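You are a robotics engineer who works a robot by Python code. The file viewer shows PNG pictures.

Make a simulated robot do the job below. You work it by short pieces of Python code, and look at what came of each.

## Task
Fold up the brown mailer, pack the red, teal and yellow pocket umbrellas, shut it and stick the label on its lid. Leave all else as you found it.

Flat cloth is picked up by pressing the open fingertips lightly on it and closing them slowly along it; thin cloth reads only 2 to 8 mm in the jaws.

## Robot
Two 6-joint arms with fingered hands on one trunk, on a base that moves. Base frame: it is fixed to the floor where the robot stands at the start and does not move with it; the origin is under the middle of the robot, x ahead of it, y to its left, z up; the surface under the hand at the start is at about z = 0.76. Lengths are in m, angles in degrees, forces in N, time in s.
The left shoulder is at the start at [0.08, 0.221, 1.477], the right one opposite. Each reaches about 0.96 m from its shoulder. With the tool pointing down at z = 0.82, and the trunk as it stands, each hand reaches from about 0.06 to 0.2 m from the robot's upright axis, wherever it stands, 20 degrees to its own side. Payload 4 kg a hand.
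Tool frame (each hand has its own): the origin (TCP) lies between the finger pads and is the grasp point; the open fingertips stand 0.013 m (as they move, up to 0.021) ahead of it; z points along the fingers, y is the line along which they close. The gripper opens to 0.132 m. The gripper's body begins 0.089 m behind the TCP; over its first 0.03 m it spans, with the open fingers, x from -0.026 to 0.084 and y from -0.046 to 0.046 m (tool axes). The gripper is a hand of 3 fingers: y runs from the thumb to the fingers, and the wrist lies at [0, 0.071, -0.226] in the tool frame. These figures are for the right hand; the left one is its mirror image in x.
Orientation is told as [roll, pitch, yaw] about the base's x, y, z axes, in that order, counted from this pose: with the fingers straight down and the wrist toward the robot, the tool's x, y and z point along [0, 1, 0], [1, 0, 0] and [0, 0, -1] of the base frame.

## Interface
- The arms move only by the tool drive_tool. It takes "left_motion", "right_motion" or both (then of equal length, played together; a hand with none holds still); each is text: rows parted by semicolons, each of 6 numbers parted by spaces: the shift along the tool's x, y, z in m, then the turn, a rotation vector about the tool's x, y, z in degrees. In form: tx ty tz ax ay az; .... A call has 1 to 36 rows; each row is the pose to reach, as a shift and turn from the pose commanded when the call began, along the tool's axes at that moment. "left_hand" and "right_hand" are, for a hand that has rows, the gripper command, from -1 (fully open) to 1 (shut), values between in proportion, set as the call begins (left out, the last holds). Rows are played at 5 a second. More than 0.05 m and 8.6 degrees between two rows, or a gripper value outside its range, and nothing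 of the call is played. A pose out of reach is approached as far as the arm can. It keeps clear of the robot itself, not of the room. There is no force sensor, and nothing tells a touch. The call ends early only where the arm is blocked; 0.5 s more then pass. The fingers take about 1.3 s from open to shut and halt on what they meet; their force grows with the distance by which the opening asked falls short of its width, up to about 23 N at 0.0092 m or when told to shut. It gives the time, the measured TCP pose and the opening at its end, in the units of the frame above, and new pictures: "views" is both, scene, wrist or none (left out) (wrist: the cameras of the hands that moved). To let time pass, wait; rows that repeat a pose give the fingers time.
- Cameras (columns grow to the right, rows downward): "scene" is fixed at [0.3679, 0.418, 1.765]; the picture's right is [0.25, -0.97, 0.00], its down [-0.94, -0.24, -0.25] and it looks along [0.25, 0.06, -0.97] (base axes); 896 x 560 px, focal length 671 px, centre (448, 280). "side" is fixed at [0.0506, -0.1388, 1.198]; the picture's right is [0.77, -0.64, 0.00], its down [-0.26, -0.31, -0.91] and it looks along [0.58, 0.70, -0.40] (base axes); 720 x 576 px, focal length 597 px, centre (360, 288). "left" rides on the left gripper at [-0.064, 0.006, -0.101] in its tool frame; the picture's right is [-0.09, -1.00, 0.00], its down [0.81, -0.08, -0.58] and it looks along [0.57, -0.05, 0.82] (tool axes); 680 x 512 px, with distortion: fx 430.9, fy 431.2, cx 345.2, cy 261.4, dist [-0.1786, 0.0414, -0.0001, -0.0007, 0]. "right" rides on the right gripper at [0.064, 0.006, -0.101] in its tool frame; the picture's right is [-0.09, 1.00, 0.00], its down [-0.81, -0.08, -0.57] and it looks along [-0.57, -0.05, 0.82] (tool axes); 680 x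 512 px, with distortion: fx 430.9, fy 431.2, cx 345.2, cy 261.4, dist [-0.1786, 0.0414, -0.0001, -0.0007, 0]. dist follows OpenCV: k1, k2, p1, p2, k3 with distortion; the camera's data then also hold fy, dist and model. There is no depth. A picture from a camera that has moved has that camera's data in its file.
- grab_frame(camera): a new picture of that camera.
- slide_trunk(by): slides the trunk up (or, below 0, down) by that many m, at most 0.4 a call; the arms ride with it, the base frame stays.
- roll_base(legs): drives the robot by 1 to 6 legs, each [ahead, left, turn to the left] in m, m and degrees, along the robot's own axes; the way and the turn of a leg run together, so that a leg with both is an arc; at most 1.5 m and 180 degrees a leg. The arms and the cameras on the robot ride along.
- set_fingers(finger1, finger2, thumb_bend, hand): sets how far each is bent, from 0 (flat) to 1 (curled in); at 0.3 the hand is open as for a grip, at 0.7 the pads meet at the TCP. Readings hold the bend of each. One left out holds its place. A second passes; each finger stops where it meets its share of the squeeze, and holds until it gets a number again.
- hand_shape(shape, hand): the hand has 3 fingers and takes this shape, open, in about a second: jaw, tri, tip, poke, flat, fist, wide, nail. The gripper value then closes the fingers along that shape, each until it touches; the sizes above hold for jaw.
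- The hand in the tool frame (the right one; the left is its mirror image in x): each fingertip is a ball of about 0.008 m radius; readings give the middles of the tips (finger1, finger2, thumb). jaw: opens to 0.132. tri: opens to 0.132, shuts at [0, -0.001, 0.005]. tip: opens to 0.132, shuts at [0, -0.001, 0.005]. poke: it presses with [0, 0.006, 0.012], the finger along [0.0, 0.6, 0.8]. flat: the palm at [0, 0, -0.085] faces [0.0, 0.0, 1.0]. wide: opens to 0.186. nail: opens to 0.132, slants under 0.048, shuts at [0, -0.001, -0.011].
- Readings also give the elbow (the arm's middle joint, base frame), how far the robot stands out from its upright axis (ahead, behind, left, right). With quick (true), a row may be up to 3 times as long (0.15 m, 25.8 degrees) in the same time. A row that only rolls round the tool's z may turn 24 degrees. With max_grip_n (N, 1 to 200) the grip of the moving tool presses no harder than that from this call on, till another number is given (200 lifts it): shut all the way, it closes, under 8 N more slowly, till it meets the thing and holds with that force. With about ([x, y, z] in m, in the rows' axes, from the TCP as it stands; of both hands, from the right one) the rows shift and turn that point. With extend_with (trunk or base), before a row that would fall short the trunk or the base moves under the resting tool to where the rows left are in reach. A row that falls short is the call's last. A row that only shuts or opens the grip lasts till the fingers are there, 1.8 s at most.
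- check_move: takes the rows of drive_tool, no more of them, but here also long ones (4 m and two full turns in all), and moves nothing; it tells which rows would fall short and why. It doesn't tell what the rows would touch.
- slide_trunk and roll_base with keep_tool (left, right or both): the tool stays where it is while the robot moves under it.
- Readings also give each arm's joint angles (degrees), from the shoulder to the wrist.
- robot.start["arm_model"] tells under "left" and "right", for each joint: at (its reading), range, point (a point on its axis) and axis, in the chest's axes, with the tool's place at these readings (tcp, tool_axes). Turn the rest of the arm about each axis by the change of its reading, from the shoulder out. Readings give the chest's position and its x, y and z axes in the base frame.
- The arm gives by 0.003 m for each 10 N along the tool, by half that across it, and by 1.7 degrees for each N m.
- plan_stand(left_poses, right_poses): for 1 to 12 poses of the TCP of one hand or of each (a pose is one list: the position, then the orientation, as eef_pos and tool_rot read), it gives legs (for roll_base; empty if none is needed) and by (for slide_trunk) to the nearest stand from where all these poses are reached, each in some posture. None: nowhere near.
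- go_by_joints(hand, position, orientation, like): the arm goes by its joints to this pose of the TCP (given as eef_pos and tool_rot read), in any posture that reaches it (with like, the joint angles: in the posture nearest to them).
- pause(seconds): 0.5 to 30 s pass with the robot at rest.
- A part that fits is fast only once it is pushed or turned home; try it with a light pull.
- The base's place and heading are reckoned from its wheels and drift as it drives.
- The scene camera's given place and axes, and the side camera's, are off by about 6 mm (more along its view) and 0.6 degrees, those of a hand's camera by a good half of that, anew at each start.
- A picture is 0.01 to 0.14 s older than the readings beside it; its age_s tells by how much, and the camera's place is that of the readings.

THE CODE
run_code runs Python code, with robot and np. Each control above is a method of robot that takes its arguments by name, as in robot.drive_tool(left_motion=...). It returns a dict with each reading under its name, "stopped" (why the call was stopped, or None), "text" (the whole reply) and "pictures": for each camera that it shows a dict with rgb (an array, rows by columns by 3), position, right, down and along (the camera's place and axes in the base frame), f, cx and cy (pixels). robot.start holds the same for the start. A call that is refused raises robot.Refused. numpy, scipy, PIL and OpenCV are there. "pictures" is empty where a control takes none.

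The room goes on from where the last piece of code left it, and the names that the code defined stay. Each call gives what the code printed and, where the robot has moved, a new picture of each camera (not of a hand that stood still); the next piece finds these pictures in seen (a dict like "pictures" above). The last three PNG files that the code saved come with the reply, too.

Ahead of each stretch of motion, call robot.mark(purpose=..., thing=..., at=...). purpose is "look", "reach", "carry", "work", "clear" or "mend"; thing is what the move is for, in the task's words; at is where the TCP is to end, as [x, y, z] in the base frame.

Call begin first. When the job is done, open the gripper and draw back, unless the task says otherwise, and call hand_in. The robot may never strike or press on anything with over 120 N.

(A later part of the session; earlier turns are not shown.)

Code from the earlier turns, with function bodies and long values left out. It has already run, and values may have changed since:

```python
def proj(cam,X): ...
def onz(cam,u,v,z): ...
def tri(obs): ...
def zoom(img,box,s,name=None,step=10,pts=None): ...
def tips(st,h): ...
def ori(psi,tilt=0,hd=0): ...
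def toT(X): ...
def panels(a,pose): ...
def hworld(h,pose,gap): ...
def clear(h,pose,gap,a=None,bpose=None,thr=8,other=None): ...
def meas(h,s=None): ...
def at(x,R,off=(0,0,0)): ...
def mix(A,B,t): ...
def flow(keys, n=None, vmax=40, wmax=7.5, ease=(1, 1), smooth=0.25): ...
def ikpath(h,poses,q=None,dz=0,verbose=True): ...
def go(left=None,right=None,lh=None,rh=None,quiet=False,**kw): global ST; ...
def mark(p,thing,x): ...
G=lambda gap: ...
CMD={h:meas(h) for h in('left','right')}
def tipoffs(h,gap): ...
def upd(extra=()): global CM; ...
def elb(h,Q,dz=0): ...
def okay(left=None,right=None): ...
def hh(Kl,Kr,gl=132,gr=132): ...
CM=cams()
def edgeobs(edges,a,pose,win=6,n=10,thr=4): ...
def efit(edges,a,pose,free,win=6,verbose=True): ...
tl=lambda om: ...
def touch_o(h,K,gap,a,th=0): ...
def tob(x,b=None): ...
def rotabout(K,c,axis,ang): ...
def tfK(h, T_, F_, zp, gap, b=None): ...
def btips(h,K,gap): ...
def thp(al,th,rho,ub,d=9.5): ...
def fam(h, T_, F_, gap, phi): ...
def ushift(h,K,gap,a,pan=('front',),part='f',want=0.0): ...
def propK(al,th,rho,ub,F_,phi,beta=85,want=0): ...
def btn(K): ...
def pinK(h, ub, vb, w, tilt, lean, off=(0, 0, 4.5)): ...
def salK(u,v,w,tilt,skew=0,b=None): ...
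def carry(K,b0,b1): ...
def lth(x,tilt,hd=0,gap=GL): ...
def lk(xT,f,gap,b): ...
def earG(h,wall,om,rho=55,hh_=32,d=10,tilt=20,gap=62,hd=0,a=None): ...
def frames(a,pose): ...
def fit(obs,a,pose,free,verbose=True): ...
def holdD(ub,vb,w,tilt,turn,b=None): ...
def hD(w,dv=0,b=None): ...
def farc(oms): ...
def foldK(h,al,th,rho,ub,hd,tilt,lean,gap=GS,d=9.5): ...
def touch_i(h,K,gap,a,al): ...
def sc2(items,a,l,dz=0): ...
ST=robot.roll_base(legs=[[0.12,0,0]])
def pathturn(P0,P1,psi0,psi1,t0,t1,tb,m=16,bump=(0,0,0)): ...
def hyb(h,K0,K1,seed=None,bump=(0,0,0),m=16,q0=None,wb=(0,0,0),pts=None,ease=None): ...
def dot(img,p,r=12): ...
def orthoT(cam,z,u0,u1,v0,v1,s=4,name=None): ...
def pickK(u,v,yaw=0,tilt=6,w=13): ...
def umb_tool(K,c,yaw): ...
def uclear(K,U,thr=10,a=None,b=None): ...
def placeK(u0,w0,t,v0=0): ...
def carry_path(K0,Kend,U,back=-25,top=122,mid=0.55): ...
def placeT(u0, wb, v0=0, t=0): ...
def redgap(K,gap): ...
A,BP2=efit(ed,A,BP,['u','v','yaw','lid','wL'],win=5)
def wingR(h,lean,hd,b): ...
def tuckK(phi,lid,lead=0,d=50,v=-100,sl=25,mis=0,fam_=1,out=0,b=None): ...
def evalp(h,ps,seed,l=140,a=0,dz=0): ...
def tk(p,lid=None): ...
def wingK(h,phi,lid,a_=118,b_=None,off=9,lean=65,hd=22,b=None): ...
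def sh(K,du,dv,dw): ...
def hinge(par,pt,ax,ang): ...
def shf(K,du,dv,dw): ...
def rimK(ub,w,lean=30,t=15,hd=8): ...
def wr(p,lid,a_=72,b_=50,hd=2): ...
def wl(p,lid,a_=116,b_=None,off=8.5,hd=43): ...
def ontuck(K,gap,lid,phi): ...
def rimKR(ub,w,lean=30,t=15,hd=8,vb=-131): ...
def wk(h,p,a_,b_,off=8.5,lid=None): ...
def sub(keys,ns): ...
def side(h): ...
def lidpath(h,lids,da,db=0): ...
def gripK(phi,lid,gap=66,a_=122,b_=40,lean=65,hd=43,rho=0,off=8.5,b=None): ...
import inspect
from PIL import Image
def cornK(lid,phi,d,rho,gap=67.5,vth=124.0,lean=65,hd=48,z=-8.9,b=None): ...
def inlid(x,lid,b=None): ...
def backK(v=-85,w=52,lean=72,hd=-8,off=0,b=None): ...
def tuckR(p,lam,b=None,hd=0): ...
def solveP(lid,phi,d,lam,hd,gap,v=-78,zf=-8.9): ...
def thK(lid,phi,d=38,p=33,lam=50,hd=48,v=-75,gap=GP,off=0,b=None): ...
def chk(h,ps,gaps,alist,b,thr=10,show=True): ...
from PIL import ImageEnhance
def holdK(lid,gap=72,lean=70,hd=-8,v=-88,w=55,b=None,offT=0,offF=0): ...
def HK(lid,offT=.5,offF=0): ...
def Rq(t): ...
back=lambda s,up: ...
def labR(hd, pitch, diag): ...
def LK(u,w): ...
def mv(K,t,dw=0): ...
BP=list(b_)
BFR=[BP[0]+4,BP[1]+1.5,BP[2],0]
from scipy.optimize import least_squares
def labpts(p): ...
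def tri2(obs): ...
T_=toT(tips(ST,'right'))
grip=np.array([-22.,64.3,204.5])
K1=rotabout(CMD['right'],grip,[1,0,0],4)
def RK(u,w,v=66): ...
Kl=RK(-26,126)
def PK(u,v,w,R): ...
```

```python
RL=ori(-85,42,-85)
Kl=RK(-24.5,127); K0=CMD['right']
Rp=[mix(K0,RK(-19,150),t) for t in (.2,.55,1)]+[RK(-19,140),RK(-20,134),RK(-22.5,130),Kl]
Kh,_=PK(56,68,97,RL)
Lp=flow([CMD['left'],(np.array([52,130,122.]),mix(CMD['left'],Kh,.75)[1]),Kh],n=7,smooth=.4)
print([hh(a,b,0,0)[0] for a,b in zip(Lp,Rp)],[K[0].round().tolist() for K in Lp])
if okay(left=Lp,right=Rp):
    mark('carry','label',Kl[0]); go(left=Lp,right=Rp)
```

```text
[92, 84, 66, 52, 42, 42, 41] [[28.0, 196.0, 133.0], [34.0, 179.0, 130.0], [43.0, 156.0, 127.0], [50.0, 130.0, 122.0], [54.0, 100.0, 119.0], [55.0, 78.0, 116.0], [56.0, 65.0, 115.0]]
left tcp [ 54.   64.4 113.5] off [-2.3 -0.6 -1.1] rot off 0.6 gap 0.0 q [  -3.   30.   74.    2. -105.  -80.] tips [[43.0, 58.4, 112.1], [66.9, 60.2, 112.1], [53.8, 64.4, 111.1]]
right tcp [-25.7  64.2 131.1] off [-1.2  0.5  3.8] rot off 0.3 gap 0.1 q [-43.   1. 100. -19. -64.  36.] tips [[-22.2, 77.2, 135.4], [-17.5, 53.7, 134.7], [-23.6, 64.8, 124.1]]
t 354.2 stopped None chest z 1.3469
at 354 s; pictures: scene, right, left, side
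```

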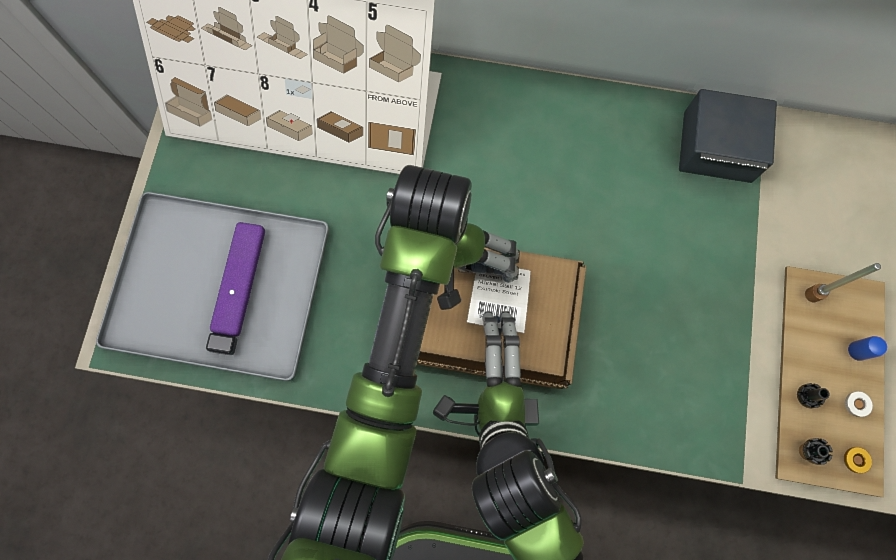

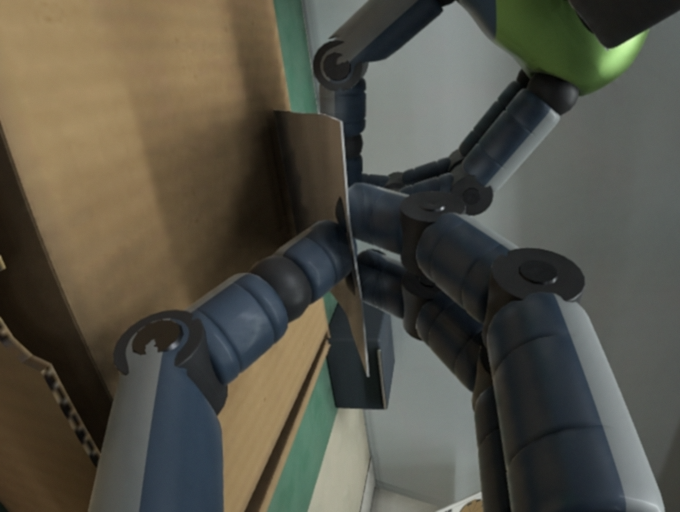

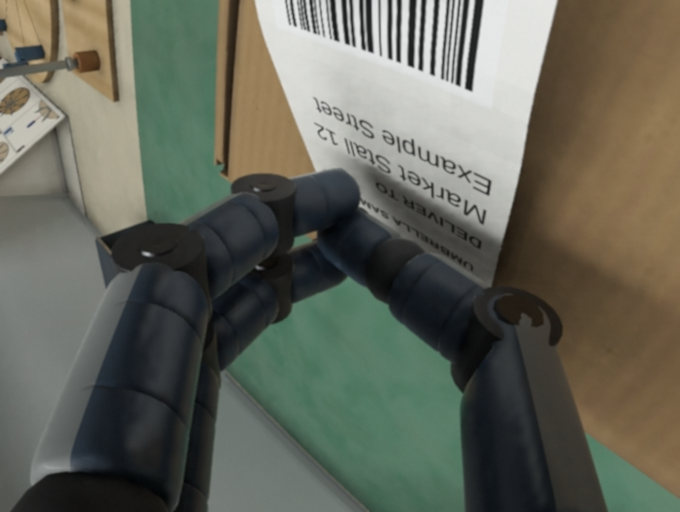

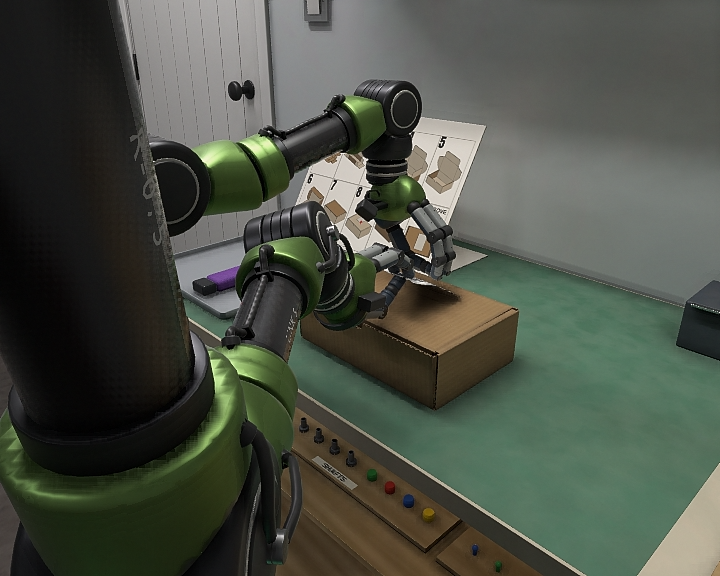

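```python
upd()
Image.fromarray(np.array(zoom(CM['scene']['rgb'],(450,245,560,345),8,step=10))).save('/tmp/a.png')
print('FL left cam',np.round(onz(CM['left'],492,287,78.5),1),' right cam',np.round(onz(CM['right'],274-15,111,78.5),1))
print('FR scene',np.round(onz(CM['scene'],530.5,270,78.5),1))
print('NL',tri2([('scene',(467.5,323)),('right',(341-15,120-2))]),'NR',tri2([('scene',(524.5,333)),('right',(368-15,376-2))]))
```

```text
FL left cam [ 63.3 103.5  78.5]  right cam [ 56.9 101.9  78.5]
FR scene [65.5 26.4 78.5]
NL (array([-37.3, 103.5, 133.6]), np.float64(0.5)) NR (array([-35.5,  28.2, 130.3]), np.float64(1.3))
at 354 s; pictures: a.png
```

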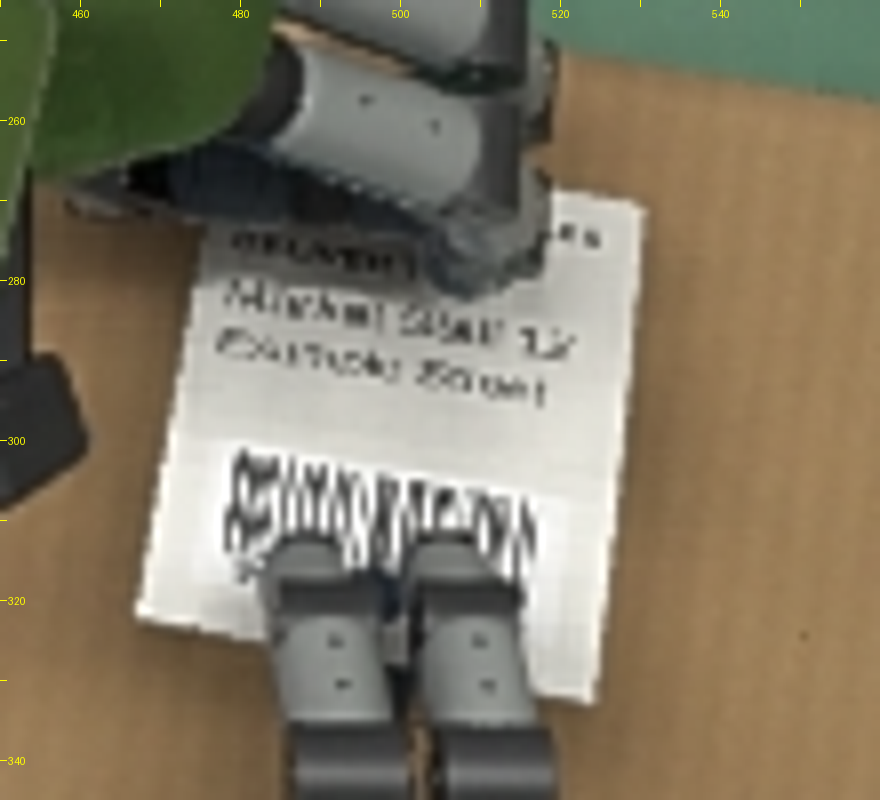

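```python
KL=CMD['left']; KR=CMD['right']
Lp=[shf(KL,0,1,-9),shf(KL,-.5,2,-19),shf(KL,-1,2.5,-26),shf(KL,-1,2.5,-31)]
Rp=[shf(KR,1.5,0,0),shf(KR,4.5,0,-.5),shf(KR,6.5,0,-1),shf(KR,6.5,0,-1)]
if okay(left=Lp,right=Rp):
    mark('work','label',Lp[-1][0]); go(left=Lp,right=Rp)
```

```text
left tcp [53.6 67.  87.5] off [-1.7 -0.6  3.9] rot off 0.3 gap 0.0 q [  -3.   30.   71.    2. -101.  -80.] tips [[42.8, 59.5, 87.4], [65.9, 62.6, 87.6], [53.5, 65.5, 87.1]]
right tcp [-19.1  65.2 127.2] off [-1.1  1.5  0.9] rot off 0.4 gap 0.1 q [-42.   2.  98. -19. -64.  35.] tips [[-14.6, 78.2, 132.7], [-11.3, 54.4, 129.7], [-16.2, 66.1, 119.3]]
t 355.6 stopped None chest z 1.3469
at 356 s; pictures: scene, right, left, side
```

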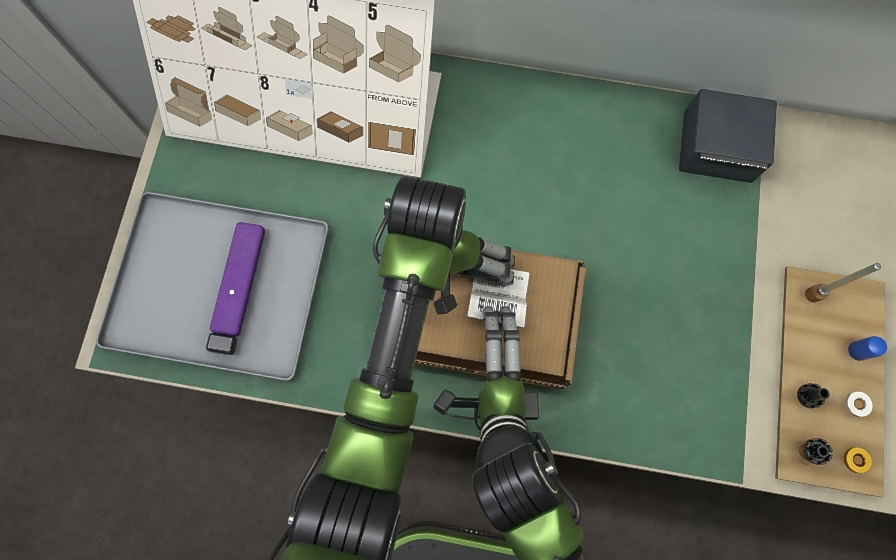

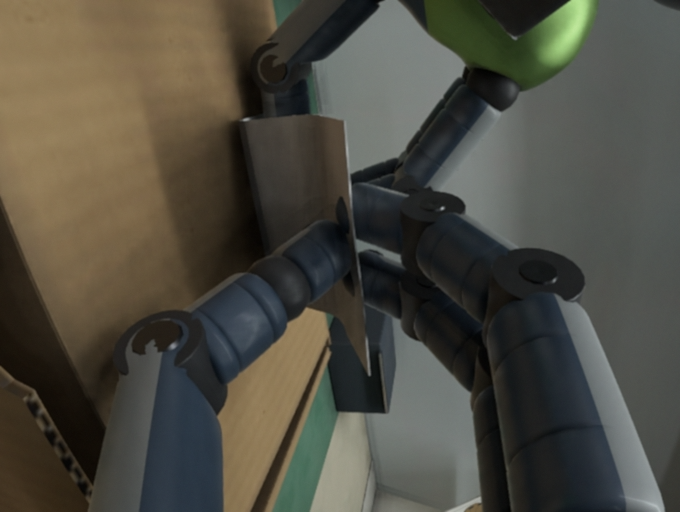

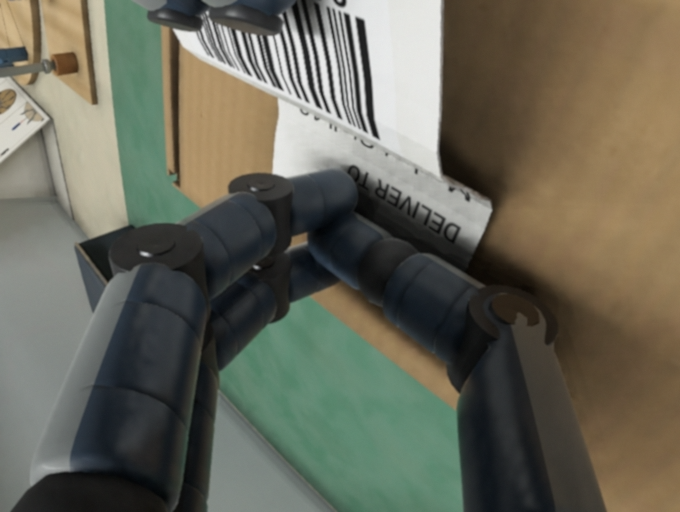

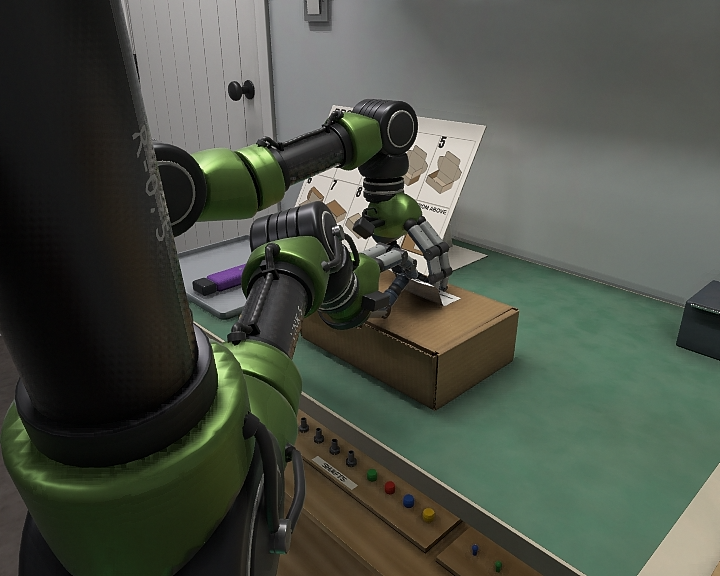

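```python
KR=CMD['right']
Rp=[shf(KR,-4,0,3),shf(KR,-16,0,4.5),shf(KR,-34,-2,5),shf(KR,-54,-10,8),shf(KR,-66,-26,14)]
Q=ikpath('right',Rp); print([clear('right',K,20,A,BFR,6) for K in Rp])
if okay(right=Rp):
    mark('clear','label',Rp[-1][0]); go(right=Rp,rh=G(20))
```

```text
right 5 rows; end q [-46.  -7. 110. -21. -67.  38.] margins [ 61.  59.  37. 143.  48. 133.] min|q6| 64 step 4 err 0.0000 elbow [-533. -247.  208.]
['front/th:6 lid/th:1 tuck/th:1', 'front/th:1 lid/th:5 tuck/th:6', 'front/th:5', '', '']
left tcp [53.2 67.  87.1] off [-2.1 -0.6  3.5] rot off 0.3 gap 0.0 q [  -3.   30.   71.    2. -100.  -80.] tips [[42.4, 58.5, 86.6], [65.4, 60.3, 86.9], [53.1, 65.5, 86.7]]
right tcp [-87.3  39.8 140.5] off [-3.3  2.1  0.2] rot off 0.4 gap 20.9 q [-46.  -8. 111. -21. -68.  39.] tips [[-81.5, 52.0, 157.9], [-76.7, 28.4, 155.7], [-87.3, 41.3, 120.3]]
t 358.2 stopped None chest z 1.347
at 358 s; pictures: scene, right, side
```

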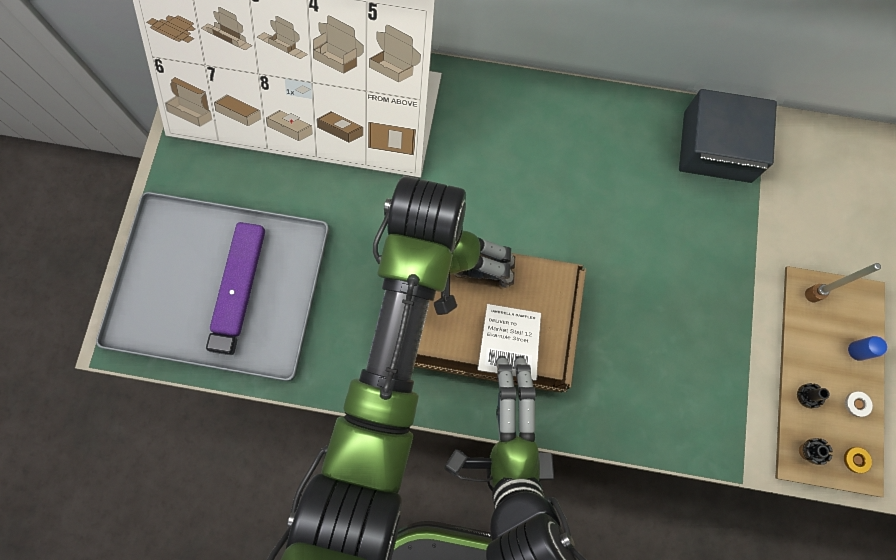

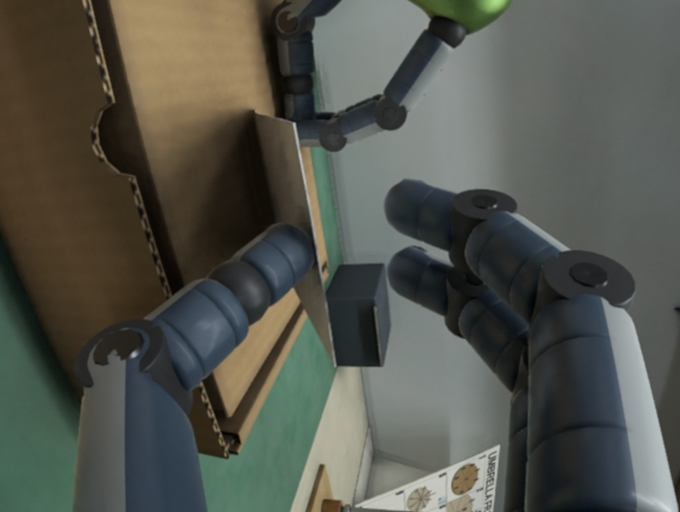

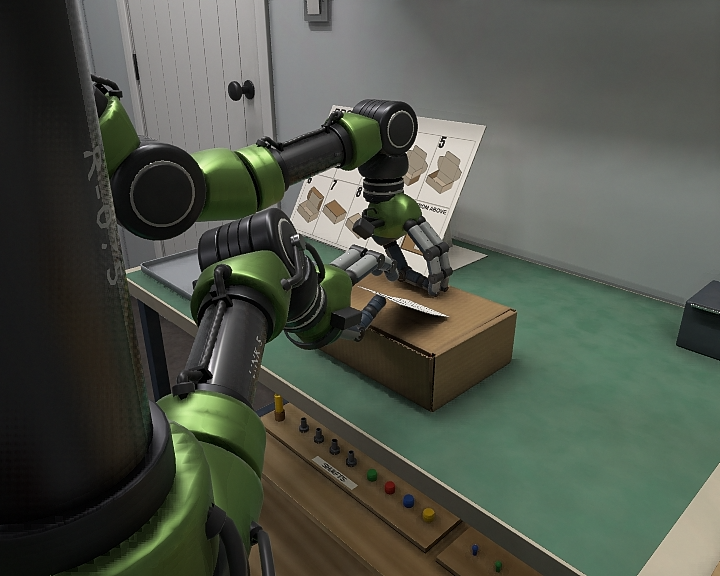

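```python
upd(['left'])
a=ImageEnhance.Brightness(Image.fromarray(CM['right']['rgb']).crop((230,0,430,200)).resize((800,800),Image.BICUBIC)).enhance(1.6); a.save('/tmp/a.png')
Image.fromarray(np.array(zoom(CM['side']['rgb'],(350,220,480,335),7,step=10))).save('/tmp/b.png')
Image.fromarray(CM['left']['rgb']).save('/tmp/c.png')
p,R=meas('left'); print(((toT(tips(ST,'left'))-p)@R).round(1),ST['left_bend'])
n,c,r=hworld('left',(p,R),0); print([(n[i],c[i].round().tolist(),round(r[i],1),round(c[i,2]-r[i],1)) for i in range(len(n)) if n[i].startswith('th')])
```

```text
[[-11.5   5.2   5.4]
 [ 11.6   5.6   5.3]
 [ -0.2   0.8   1.3]] [0.71, 0.71, 0.7]
[('th', [46.0, 149.0, 133.0], np.float64(12.0), np.float64(121.0)), ('th', [47.0, 142.0, 122.0], np.float64(12.0), np.float64(109.9)), ('th', [47.0, 135.0, 111.0], np.float64(12.0), np.float64(98.7)), ('th', [48.0, 129.0, 100.0], np.float64(12.0), np.float64(87.6)), ('th', [48.0, 122.0, 88.0], np.float64(12.0), np.float64(76.4)), ('th', [49.0, 114.0, 86.0], np.float64(11.5), np.float64(75.0)), ('th', [50.0, 106.0, 85.0], np.float64(11.0), np.float64(73.6)), ('th', [50.0, 99.0, 83.0], np.float64(10.5), np.float64(72.1)), ('th', [51.0, 91.0, 81.0], np.float64(10.0), np.float64(70.7)), ('th', [51.0, 85.0, 80.0], np.float64(9.6), np.float64(70.4)), ('th', [52.0, 80.0, 79.0], np.float64(9.2), np.float64(70.1)), ('th', [52.0, 75.0, 79.0], np.float64(8.9), np.float64(69.8)), ('thtip', [53.0, 70.0, 78.0], np.float64(8.5), np.float64(69.5))]
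at 358 s; pictures: a.png, b.png, c.png
```

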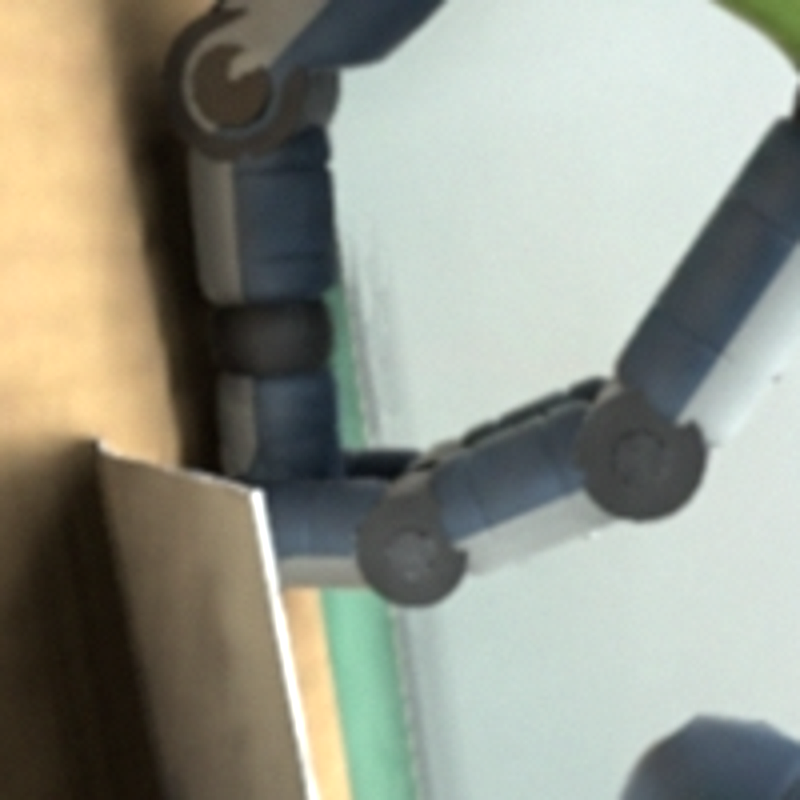

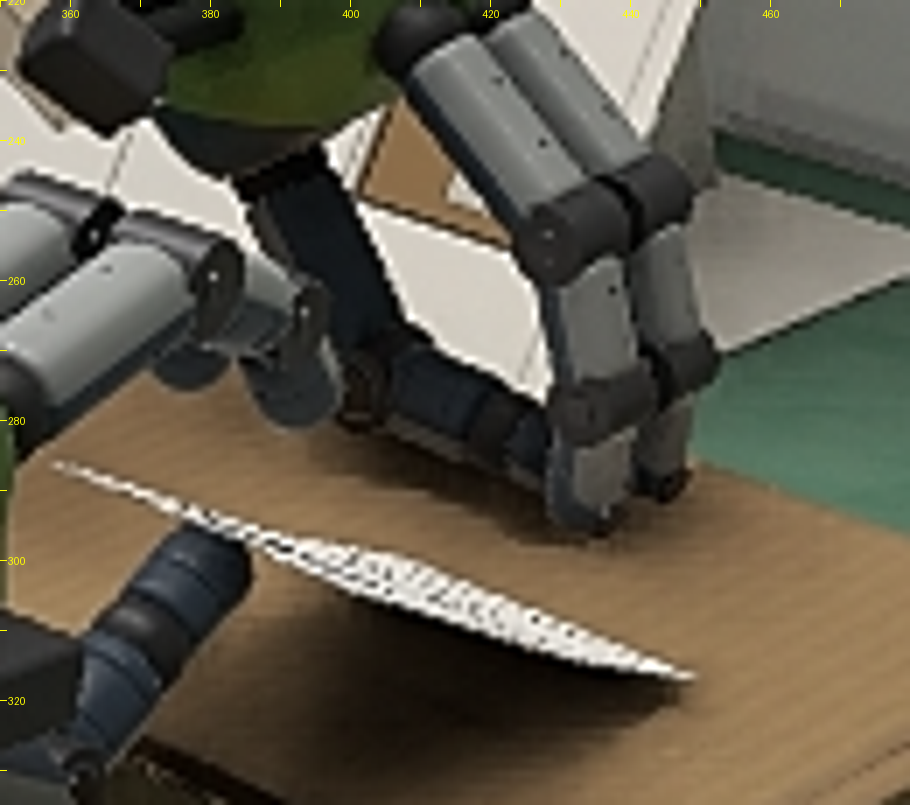

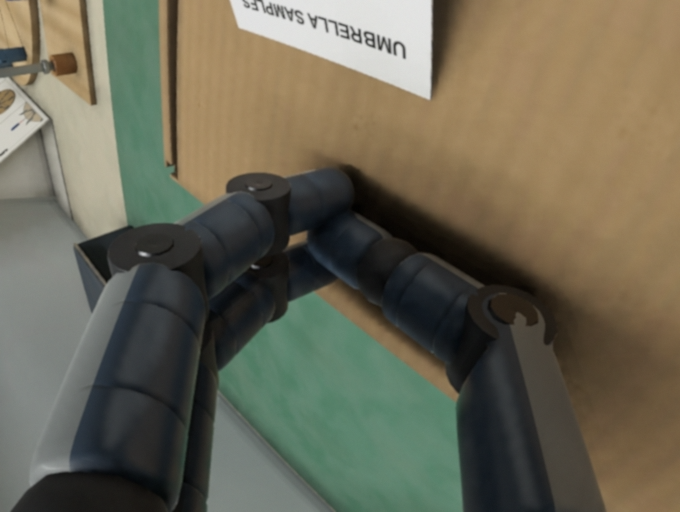

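```python
Image.fromarray(np.array(zoom(CM['scene']['rgb'],(410,240,600,400),5,step=10))).save('/tmp/a.png')
print('NL',tri2([('scene',(478,372)),('right',(296-15,123-2))]),'NR',tri2([('scene',(537,379)),('right',(334-15,364-2))]))
print('FL',tri2([('scene',(487,305)),('left',(431,99))]),'FR',tri2([('scene',(541,311.5)),('side',(449,316.5))]))
edl=[('scene','front',(-162.7,-125),(-162.7,-80)),('scene','front',(-162.7,10),(-162.7,70)),('scene','lid',(175,-120.5),(320,-120.5)),('scene','back',(163.5,-115),(163.5,-50))]
a_,b_=efit(edl,A,[BP[0]-4,BP[1],0,0],['u','v','yaw'],win=5)
print(toT(tips(ST,'right')).round(1))
```

```text
NL (array([-98.5,  80.1, 133.4]), np.float64(0.9)) NR (array([-91.6,   4.9, 129.1]), np.float64(2.1))
FL (array([ 7.6, 80. , 77.7]), np.float64(2.3)) FR (array([ 7.1,  4.3, 77. ]), np.float64(1.0))
{'u': -3.4, 'v': 77.5, 'yaw': -0.4} n 40 rms 0.71
[[-81.5  52.  157.9]
 [-76.7  28.4 155.7]
 [-87.3  41.3 120.3]]
at 358 s; pictures: a.png
```

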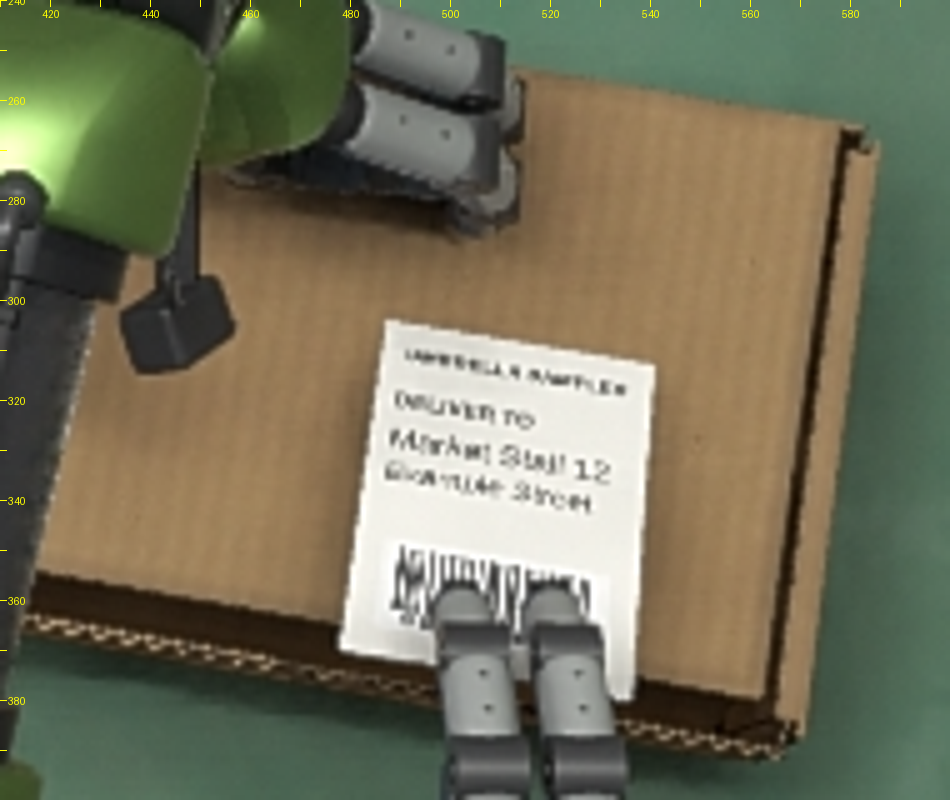

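```python
BP=list(b_); BF=[BP[0]+2,BP[1]+1,BP[2],0]; BFR=[BP[0]+4,BP[1]+1.5,BP[2],0]
RL=ori(-85,37,-85); GL=9
def PK(u,v,w,R=None,gap=GL):
    R=RL if R is None else R
    return at([u,v,w+8.3],R,tipoffs('left',gap)[2])
Kh=PK(53,64,104)
n,c,r=hworld('left',PK(53,64,78),GL); print([(n[i],round(c[i,2]-r[i],1)) for i in range(len(n)) if c[i,2]-r[i]<92])
for u in (53,-35): print(ikpath('left',[PK(u,64,78)],verbose=False).round(),ikpath('left',[PK(u,64,95)],verbose=False).round())
KR=CMD['right']; KL=CMD['left']
mark('mend','label',[-26,63,132])
go(left=[shf(KL,0,0,8),mix(shf(KL,0,0,20),Kh,.6),Kh],right=[KR]*3,lh=G(GL),rh=1,max_grip_n=10)
```

```text
[('th', np.float64(89.9)), ('th', np.float64(87.6)), ('th', np.float64(85.3)), ('th', np.float64(83.1)), ('th', np.float64(80.8)), ('th', np.float64(79.9)), ('th', np.float64(79.0)), ('th', np.float64(78.1)), ('thtip', np.float64(77.2))]
[[  -6.   31.   71.   -3. -103.  -79.]] [[  -6.   31.   73.   -3. -105.  -79.]]
[[  -7.   17.   93.   -3. -111.  -78.]] [[  -7.   18.   95.   -3. -113.  -78.]]
left tcp [ 54.2  55.9 123.8] off [ 0.5 -0.4  0.6] rot off 0.6 gap 7.9 q [  -6.   31.   76.   -3. -108.  -78.] tips [[43.8, 42.8, 127.1], [67.9, 42.9, 126.7], [53.9, 63.5, 112.2]]
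right tcp [-86.9  39.9 140.7] off [-2.9  2.2  0.4] rot off 0.4 gap 8.4 q [-47.  -8. 111. -21. -68.  39.] tips [[-85.2, 52.2, 144.3], [-81.6, 28.1, 142.5], [-87.7, 40.6, 128.5]]
t 359.9 stopped None chest z 1.3469
at 360 s; pictures: scene, right, left, side
```

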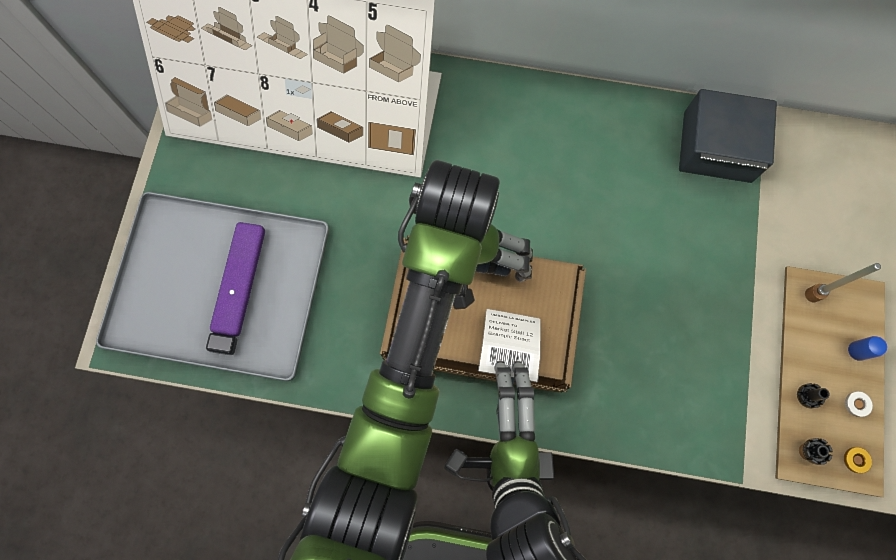

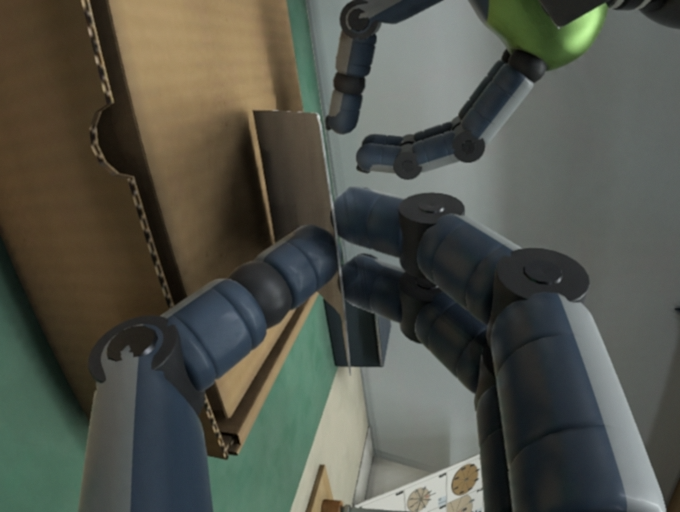

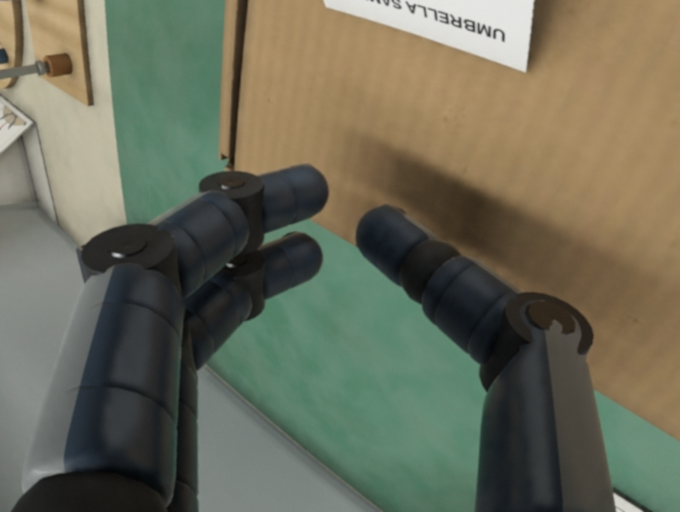

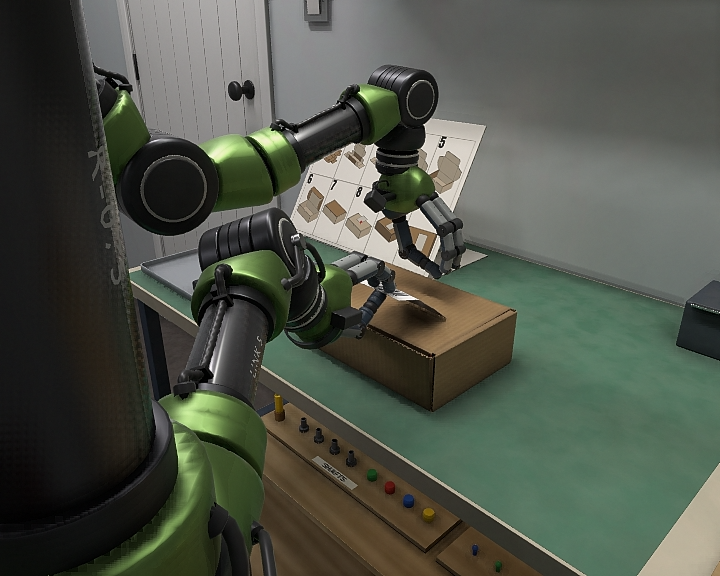

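```python
upd()
fl=tri2([('scene',(486.5,309)),('left',(527,72))]); print(fl, np.round(onz(CM['scene'],540.5,317,fl[0][2]),1))
KR=CMD['right']
Rp=[shf(KR,2,1,7),shf(KR,16,6,14),shf(KR,38,14,15),shf(KR,54,19,9),shf(KR,59.5,20.5,0),shf(KR,59.5,20.5,-4),shf(KR,62,20.5,-5.5),shf(KR,65,20.5,-6.5),shf(KR,65.5,20.5,-6.5)]
Lp=[Kh]*5+[PK(53.5,64,95),PK(53.5,64,85),PK(53.5,64,77),PK(53.5,64,71.5)]
print([hh(a,b,GL,0)[0] for a,b in zip(Lp,Rp)])
if okay(left=Lp,right=Rp):
    mark('carry','label',Rp[-1][0]); go(left=Lp,right=Rp)
```

```text
(array([ 1.2, 78.7, 71.7]), np.float64(0.9)) [ 1.5  2.2 71.7]
[71, 56, 38, 31, 32, 30, 25, 21, 19]
left tcp [53.9 58.  93.3] off [-0.3  1.7  2.6] rot off 0.4 gap 7.9 q [  -6.   31.   72.   -3. -103.  -78.] tips [[43.6, 44.9, 96.6], [67.7, 45.0, 96.4], [53.1, 63.5, 87.2]]
right tcp [-19.9  60.6 133.8] off [-1.4  2.4 -0. ] rot off 0.3 gap 4.6 q [-42.   1. 100. -18. -65.  34.] tips [[-18.1, 73.3, 135.4], [-14.5, 49.7, 134.6], [-20.1, 61.7, 121.5]]
t 362.3 stopped None chest z 1.3458
at 362 s; pictures: scene, right, left, side
```

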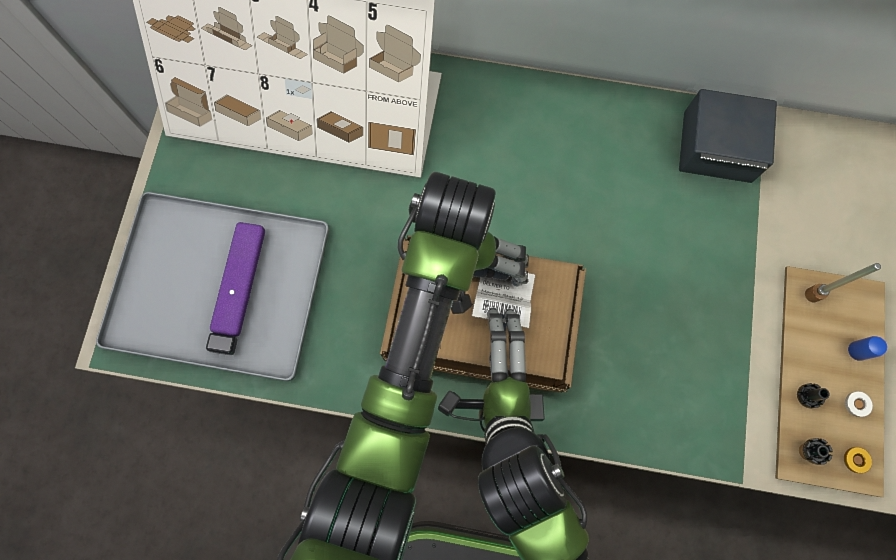

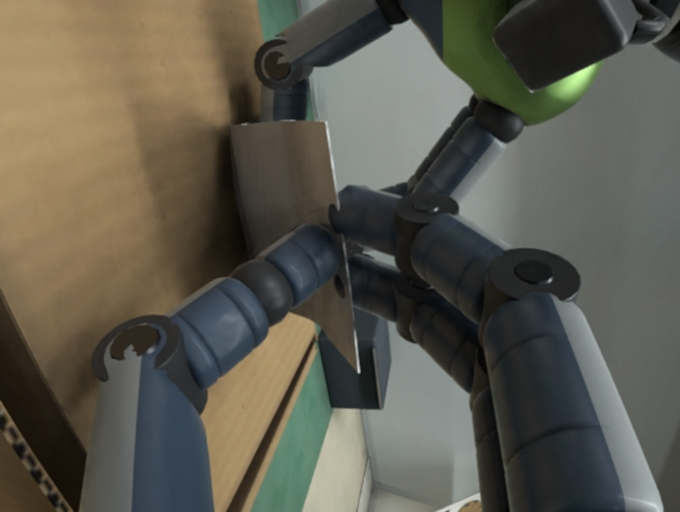

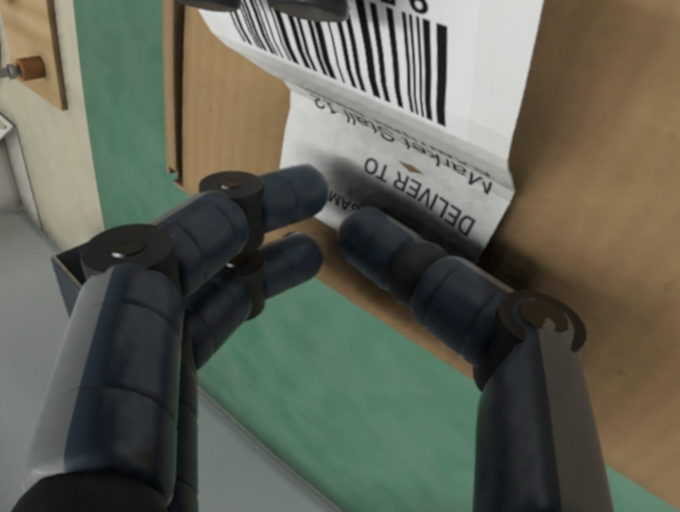

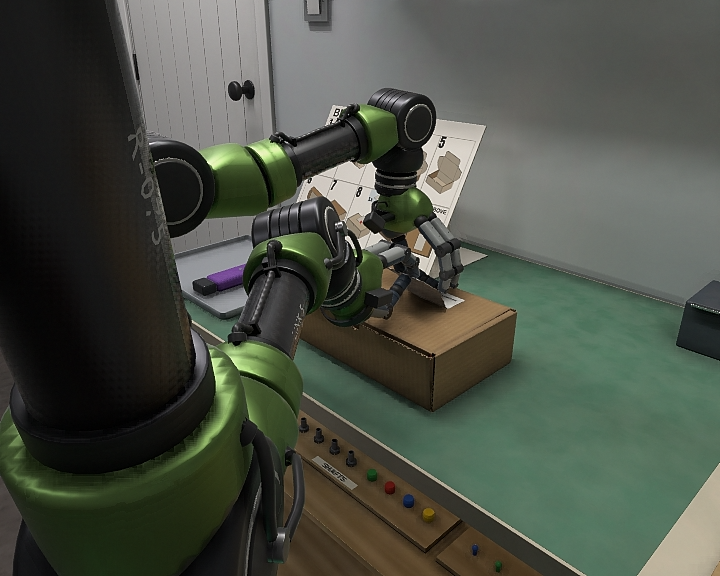

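```python
KR=CMD['right']
mark('clear','label',KR[0]); go(right=[KR],rh=G(22))
```

```text
left tcp [55.2 55.1 98.9] off [ 1.  -1.2  8.2] rot off 0.4 gap 8.6 q [  -6.   31.   72.   -3. -103.  -78.] tips [[44.8, 42.1, 102.2], [68.9, 42.1, 102.1], [54.4, 63.0, 87.5]]
right tcp [-22.   59.1 134.2] off [-3.5  0.9  0.4] rot off 0.4 gap 27.2 q [-41.   1. 100. -18. -65.  34.] tips [[-15.9, 71.1, 152.7], [-11.4, 47.2, 150.6], [-22.5, 61.4, 108.9]]
t 366.5 stopped None chest z 1.3465
at 366 s; pictures: scene, right, left, side
```

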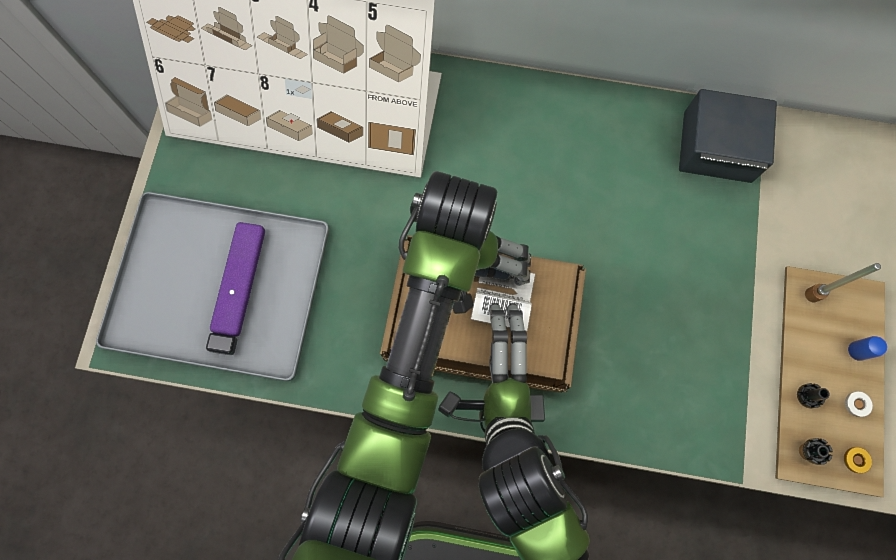

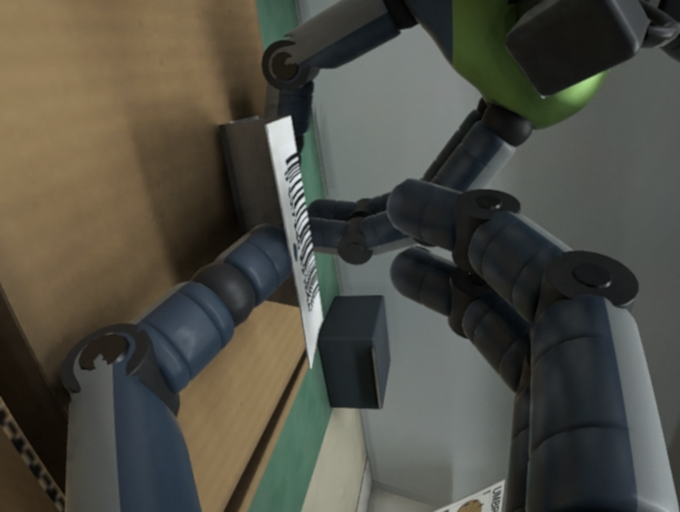

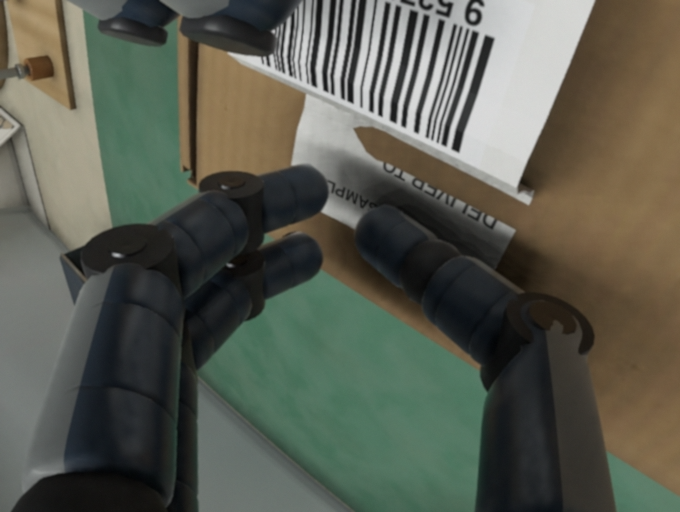

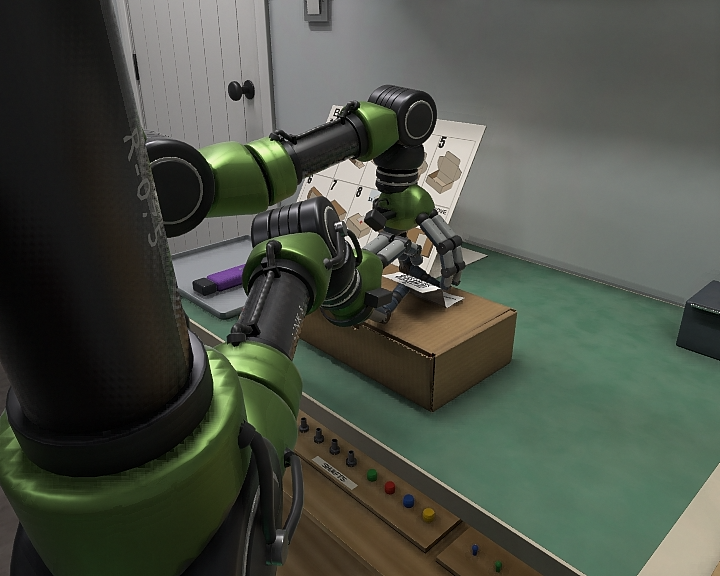

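```python
KR=CMD['right']; KL=CMD['left']
Rp=[shf(KR,-4,0,1),shf(KR,-9,0,1),shf(KR,-13,0,1)]
mark('work','label',Rp[-1][0]); go(left=[KL]*3,right=Rp); print(ST['text'][:900])
```

```text
left tcp [55.3 55.  99.1] off [ 1.1 -1.3  8.4] rot off 0.4 gap 8.7 q [  -6.   31.   72.   -3. -103.  -78.] tips [[44.9, 42.0, 102.4], [69.0, 42.0, 102.3], [54.5, 62.8, 87.7]]
right tcp [-33.7  58.6 135.3] off [-2.2  0.4  0.5] rot off 0.3 gap 28.0 q [-42.   0. 102. -19. -65.  35.] tips [[-27.6, 70.6, 153.8], [-23.1, 46.7, 151.8], [-34.0, 60.3, 108.7]]
t 367.6 stopped None chest z 1.3465
time: 367.6
left_eef_pos: [0.6376, 0.3845, 0.8609]
left_tool_rot: [0.4, -37.0, -80.9]
left_finger_gap: 0.0087
left_shape: jaw
left_bend: [0.67, 0.67, 0.67]
left_fingertips: [[-0.0115, 0.0116, 0.0046], [0.0125, 0.0132, 0.0061], [-0.0002, -0.0132, 0.0044]]
left_joint angles: [-6.0, 30.8, 0.0, 72.0, -3.0, -103.1, -78.4]
left_elbow: [0.2793, 0.4804, 1.0446]
right_eef_pos: [0.5486, 0.3816, 0.8971]
right_tool_rot: [24.5, -79.8, -10.0]
right_finger_gap: 0.028
right_shape: jaw
right_bend: [0.63, 0.63, 0.6]
right_fingertips: [[0.0121, 0.0187, 0.0051], [-0.0123, 0.0185, 0.0054], [-0.0002, -0.0263, 0.0043]]
right_joint angles: [-42.5, 0.0, 0.0, 101.8, -18.7, -65.4, 35.3]
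right_elbow: [0.1076, 0.0824, 0.9709]
left joints allow a turn about the tool's z of: [90.0, -30.0]
right joints allow a turn about the tool's z of: [90.0, -210.0]
trunk travel left (down, up): [-0.599, 0.241]
robot x, y, heading:
at 368 s; pictures: scene, right, side
```

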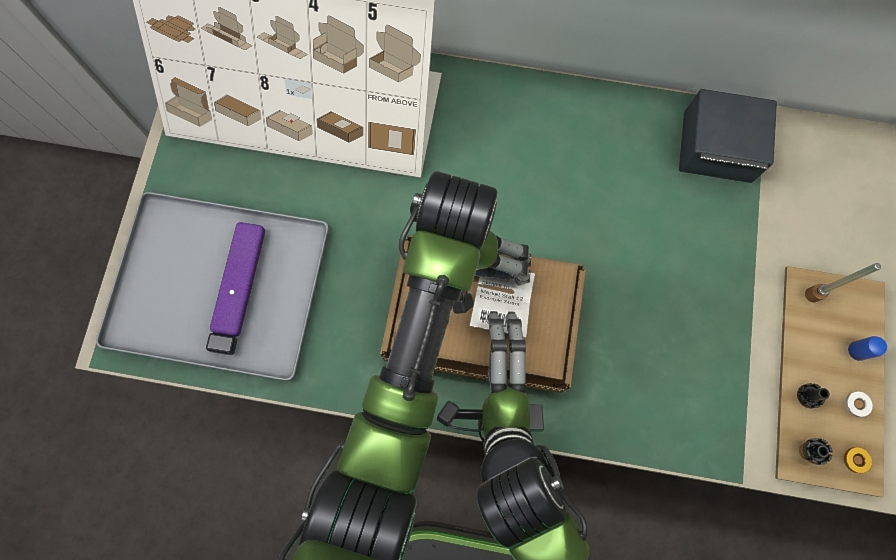

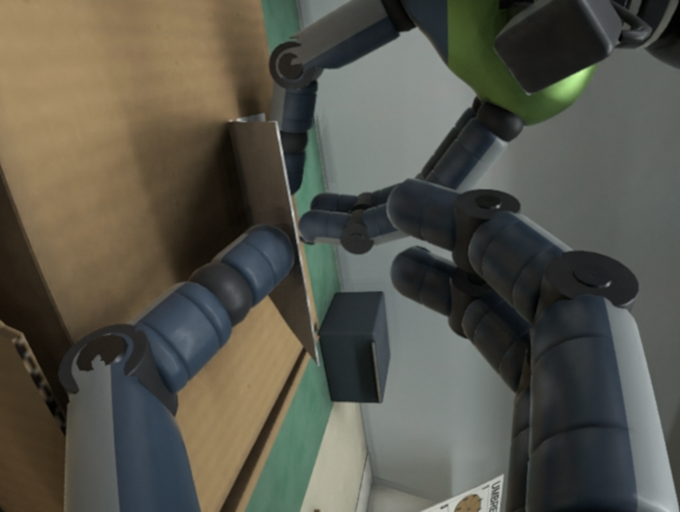

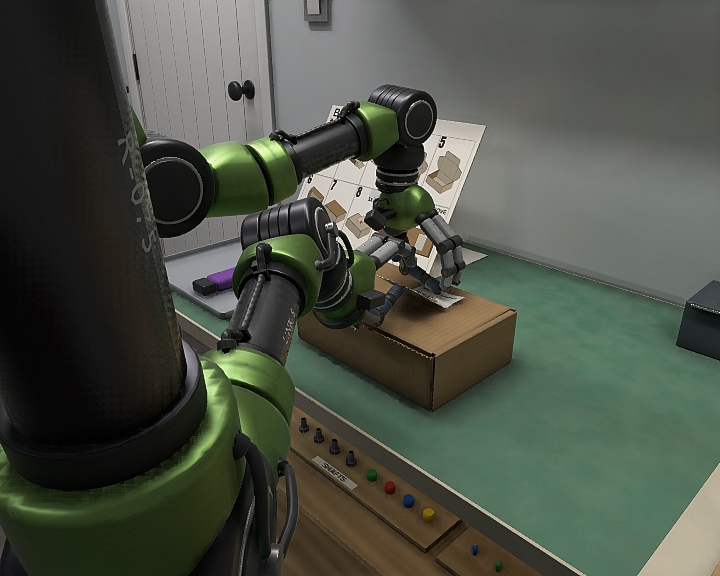

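```python
upd(['left'])
Image.fromarray(np.array(zoom(CM['scene']['rgb'],(450,245,560,345),8,step=10))).save('/tmp/a.png')
Image.fromarray(np.array(zoom(CM['side']['rgb'],(370,245,480,325),8,step=10))).save('/tmp/b.png')
Image.fromarray(CM['left']['rgb']).save('/tmp/c.png'); print(ST['text'][900:])
```

```text
[-0.0149, 0.2698, 2.9]
stands out: [0.686, 0.29, 0.299, 0.323]
chest position: [-0.0116, 0.2666, 1.3465]
chest axes: [[0.9986, 0.0537, -0.0002], [-0.0537, 0.9986, 0.0003], [0.0003, -0.0003, 1.0]]
at 368 s; pictures: a.png, b.png, c.png
```

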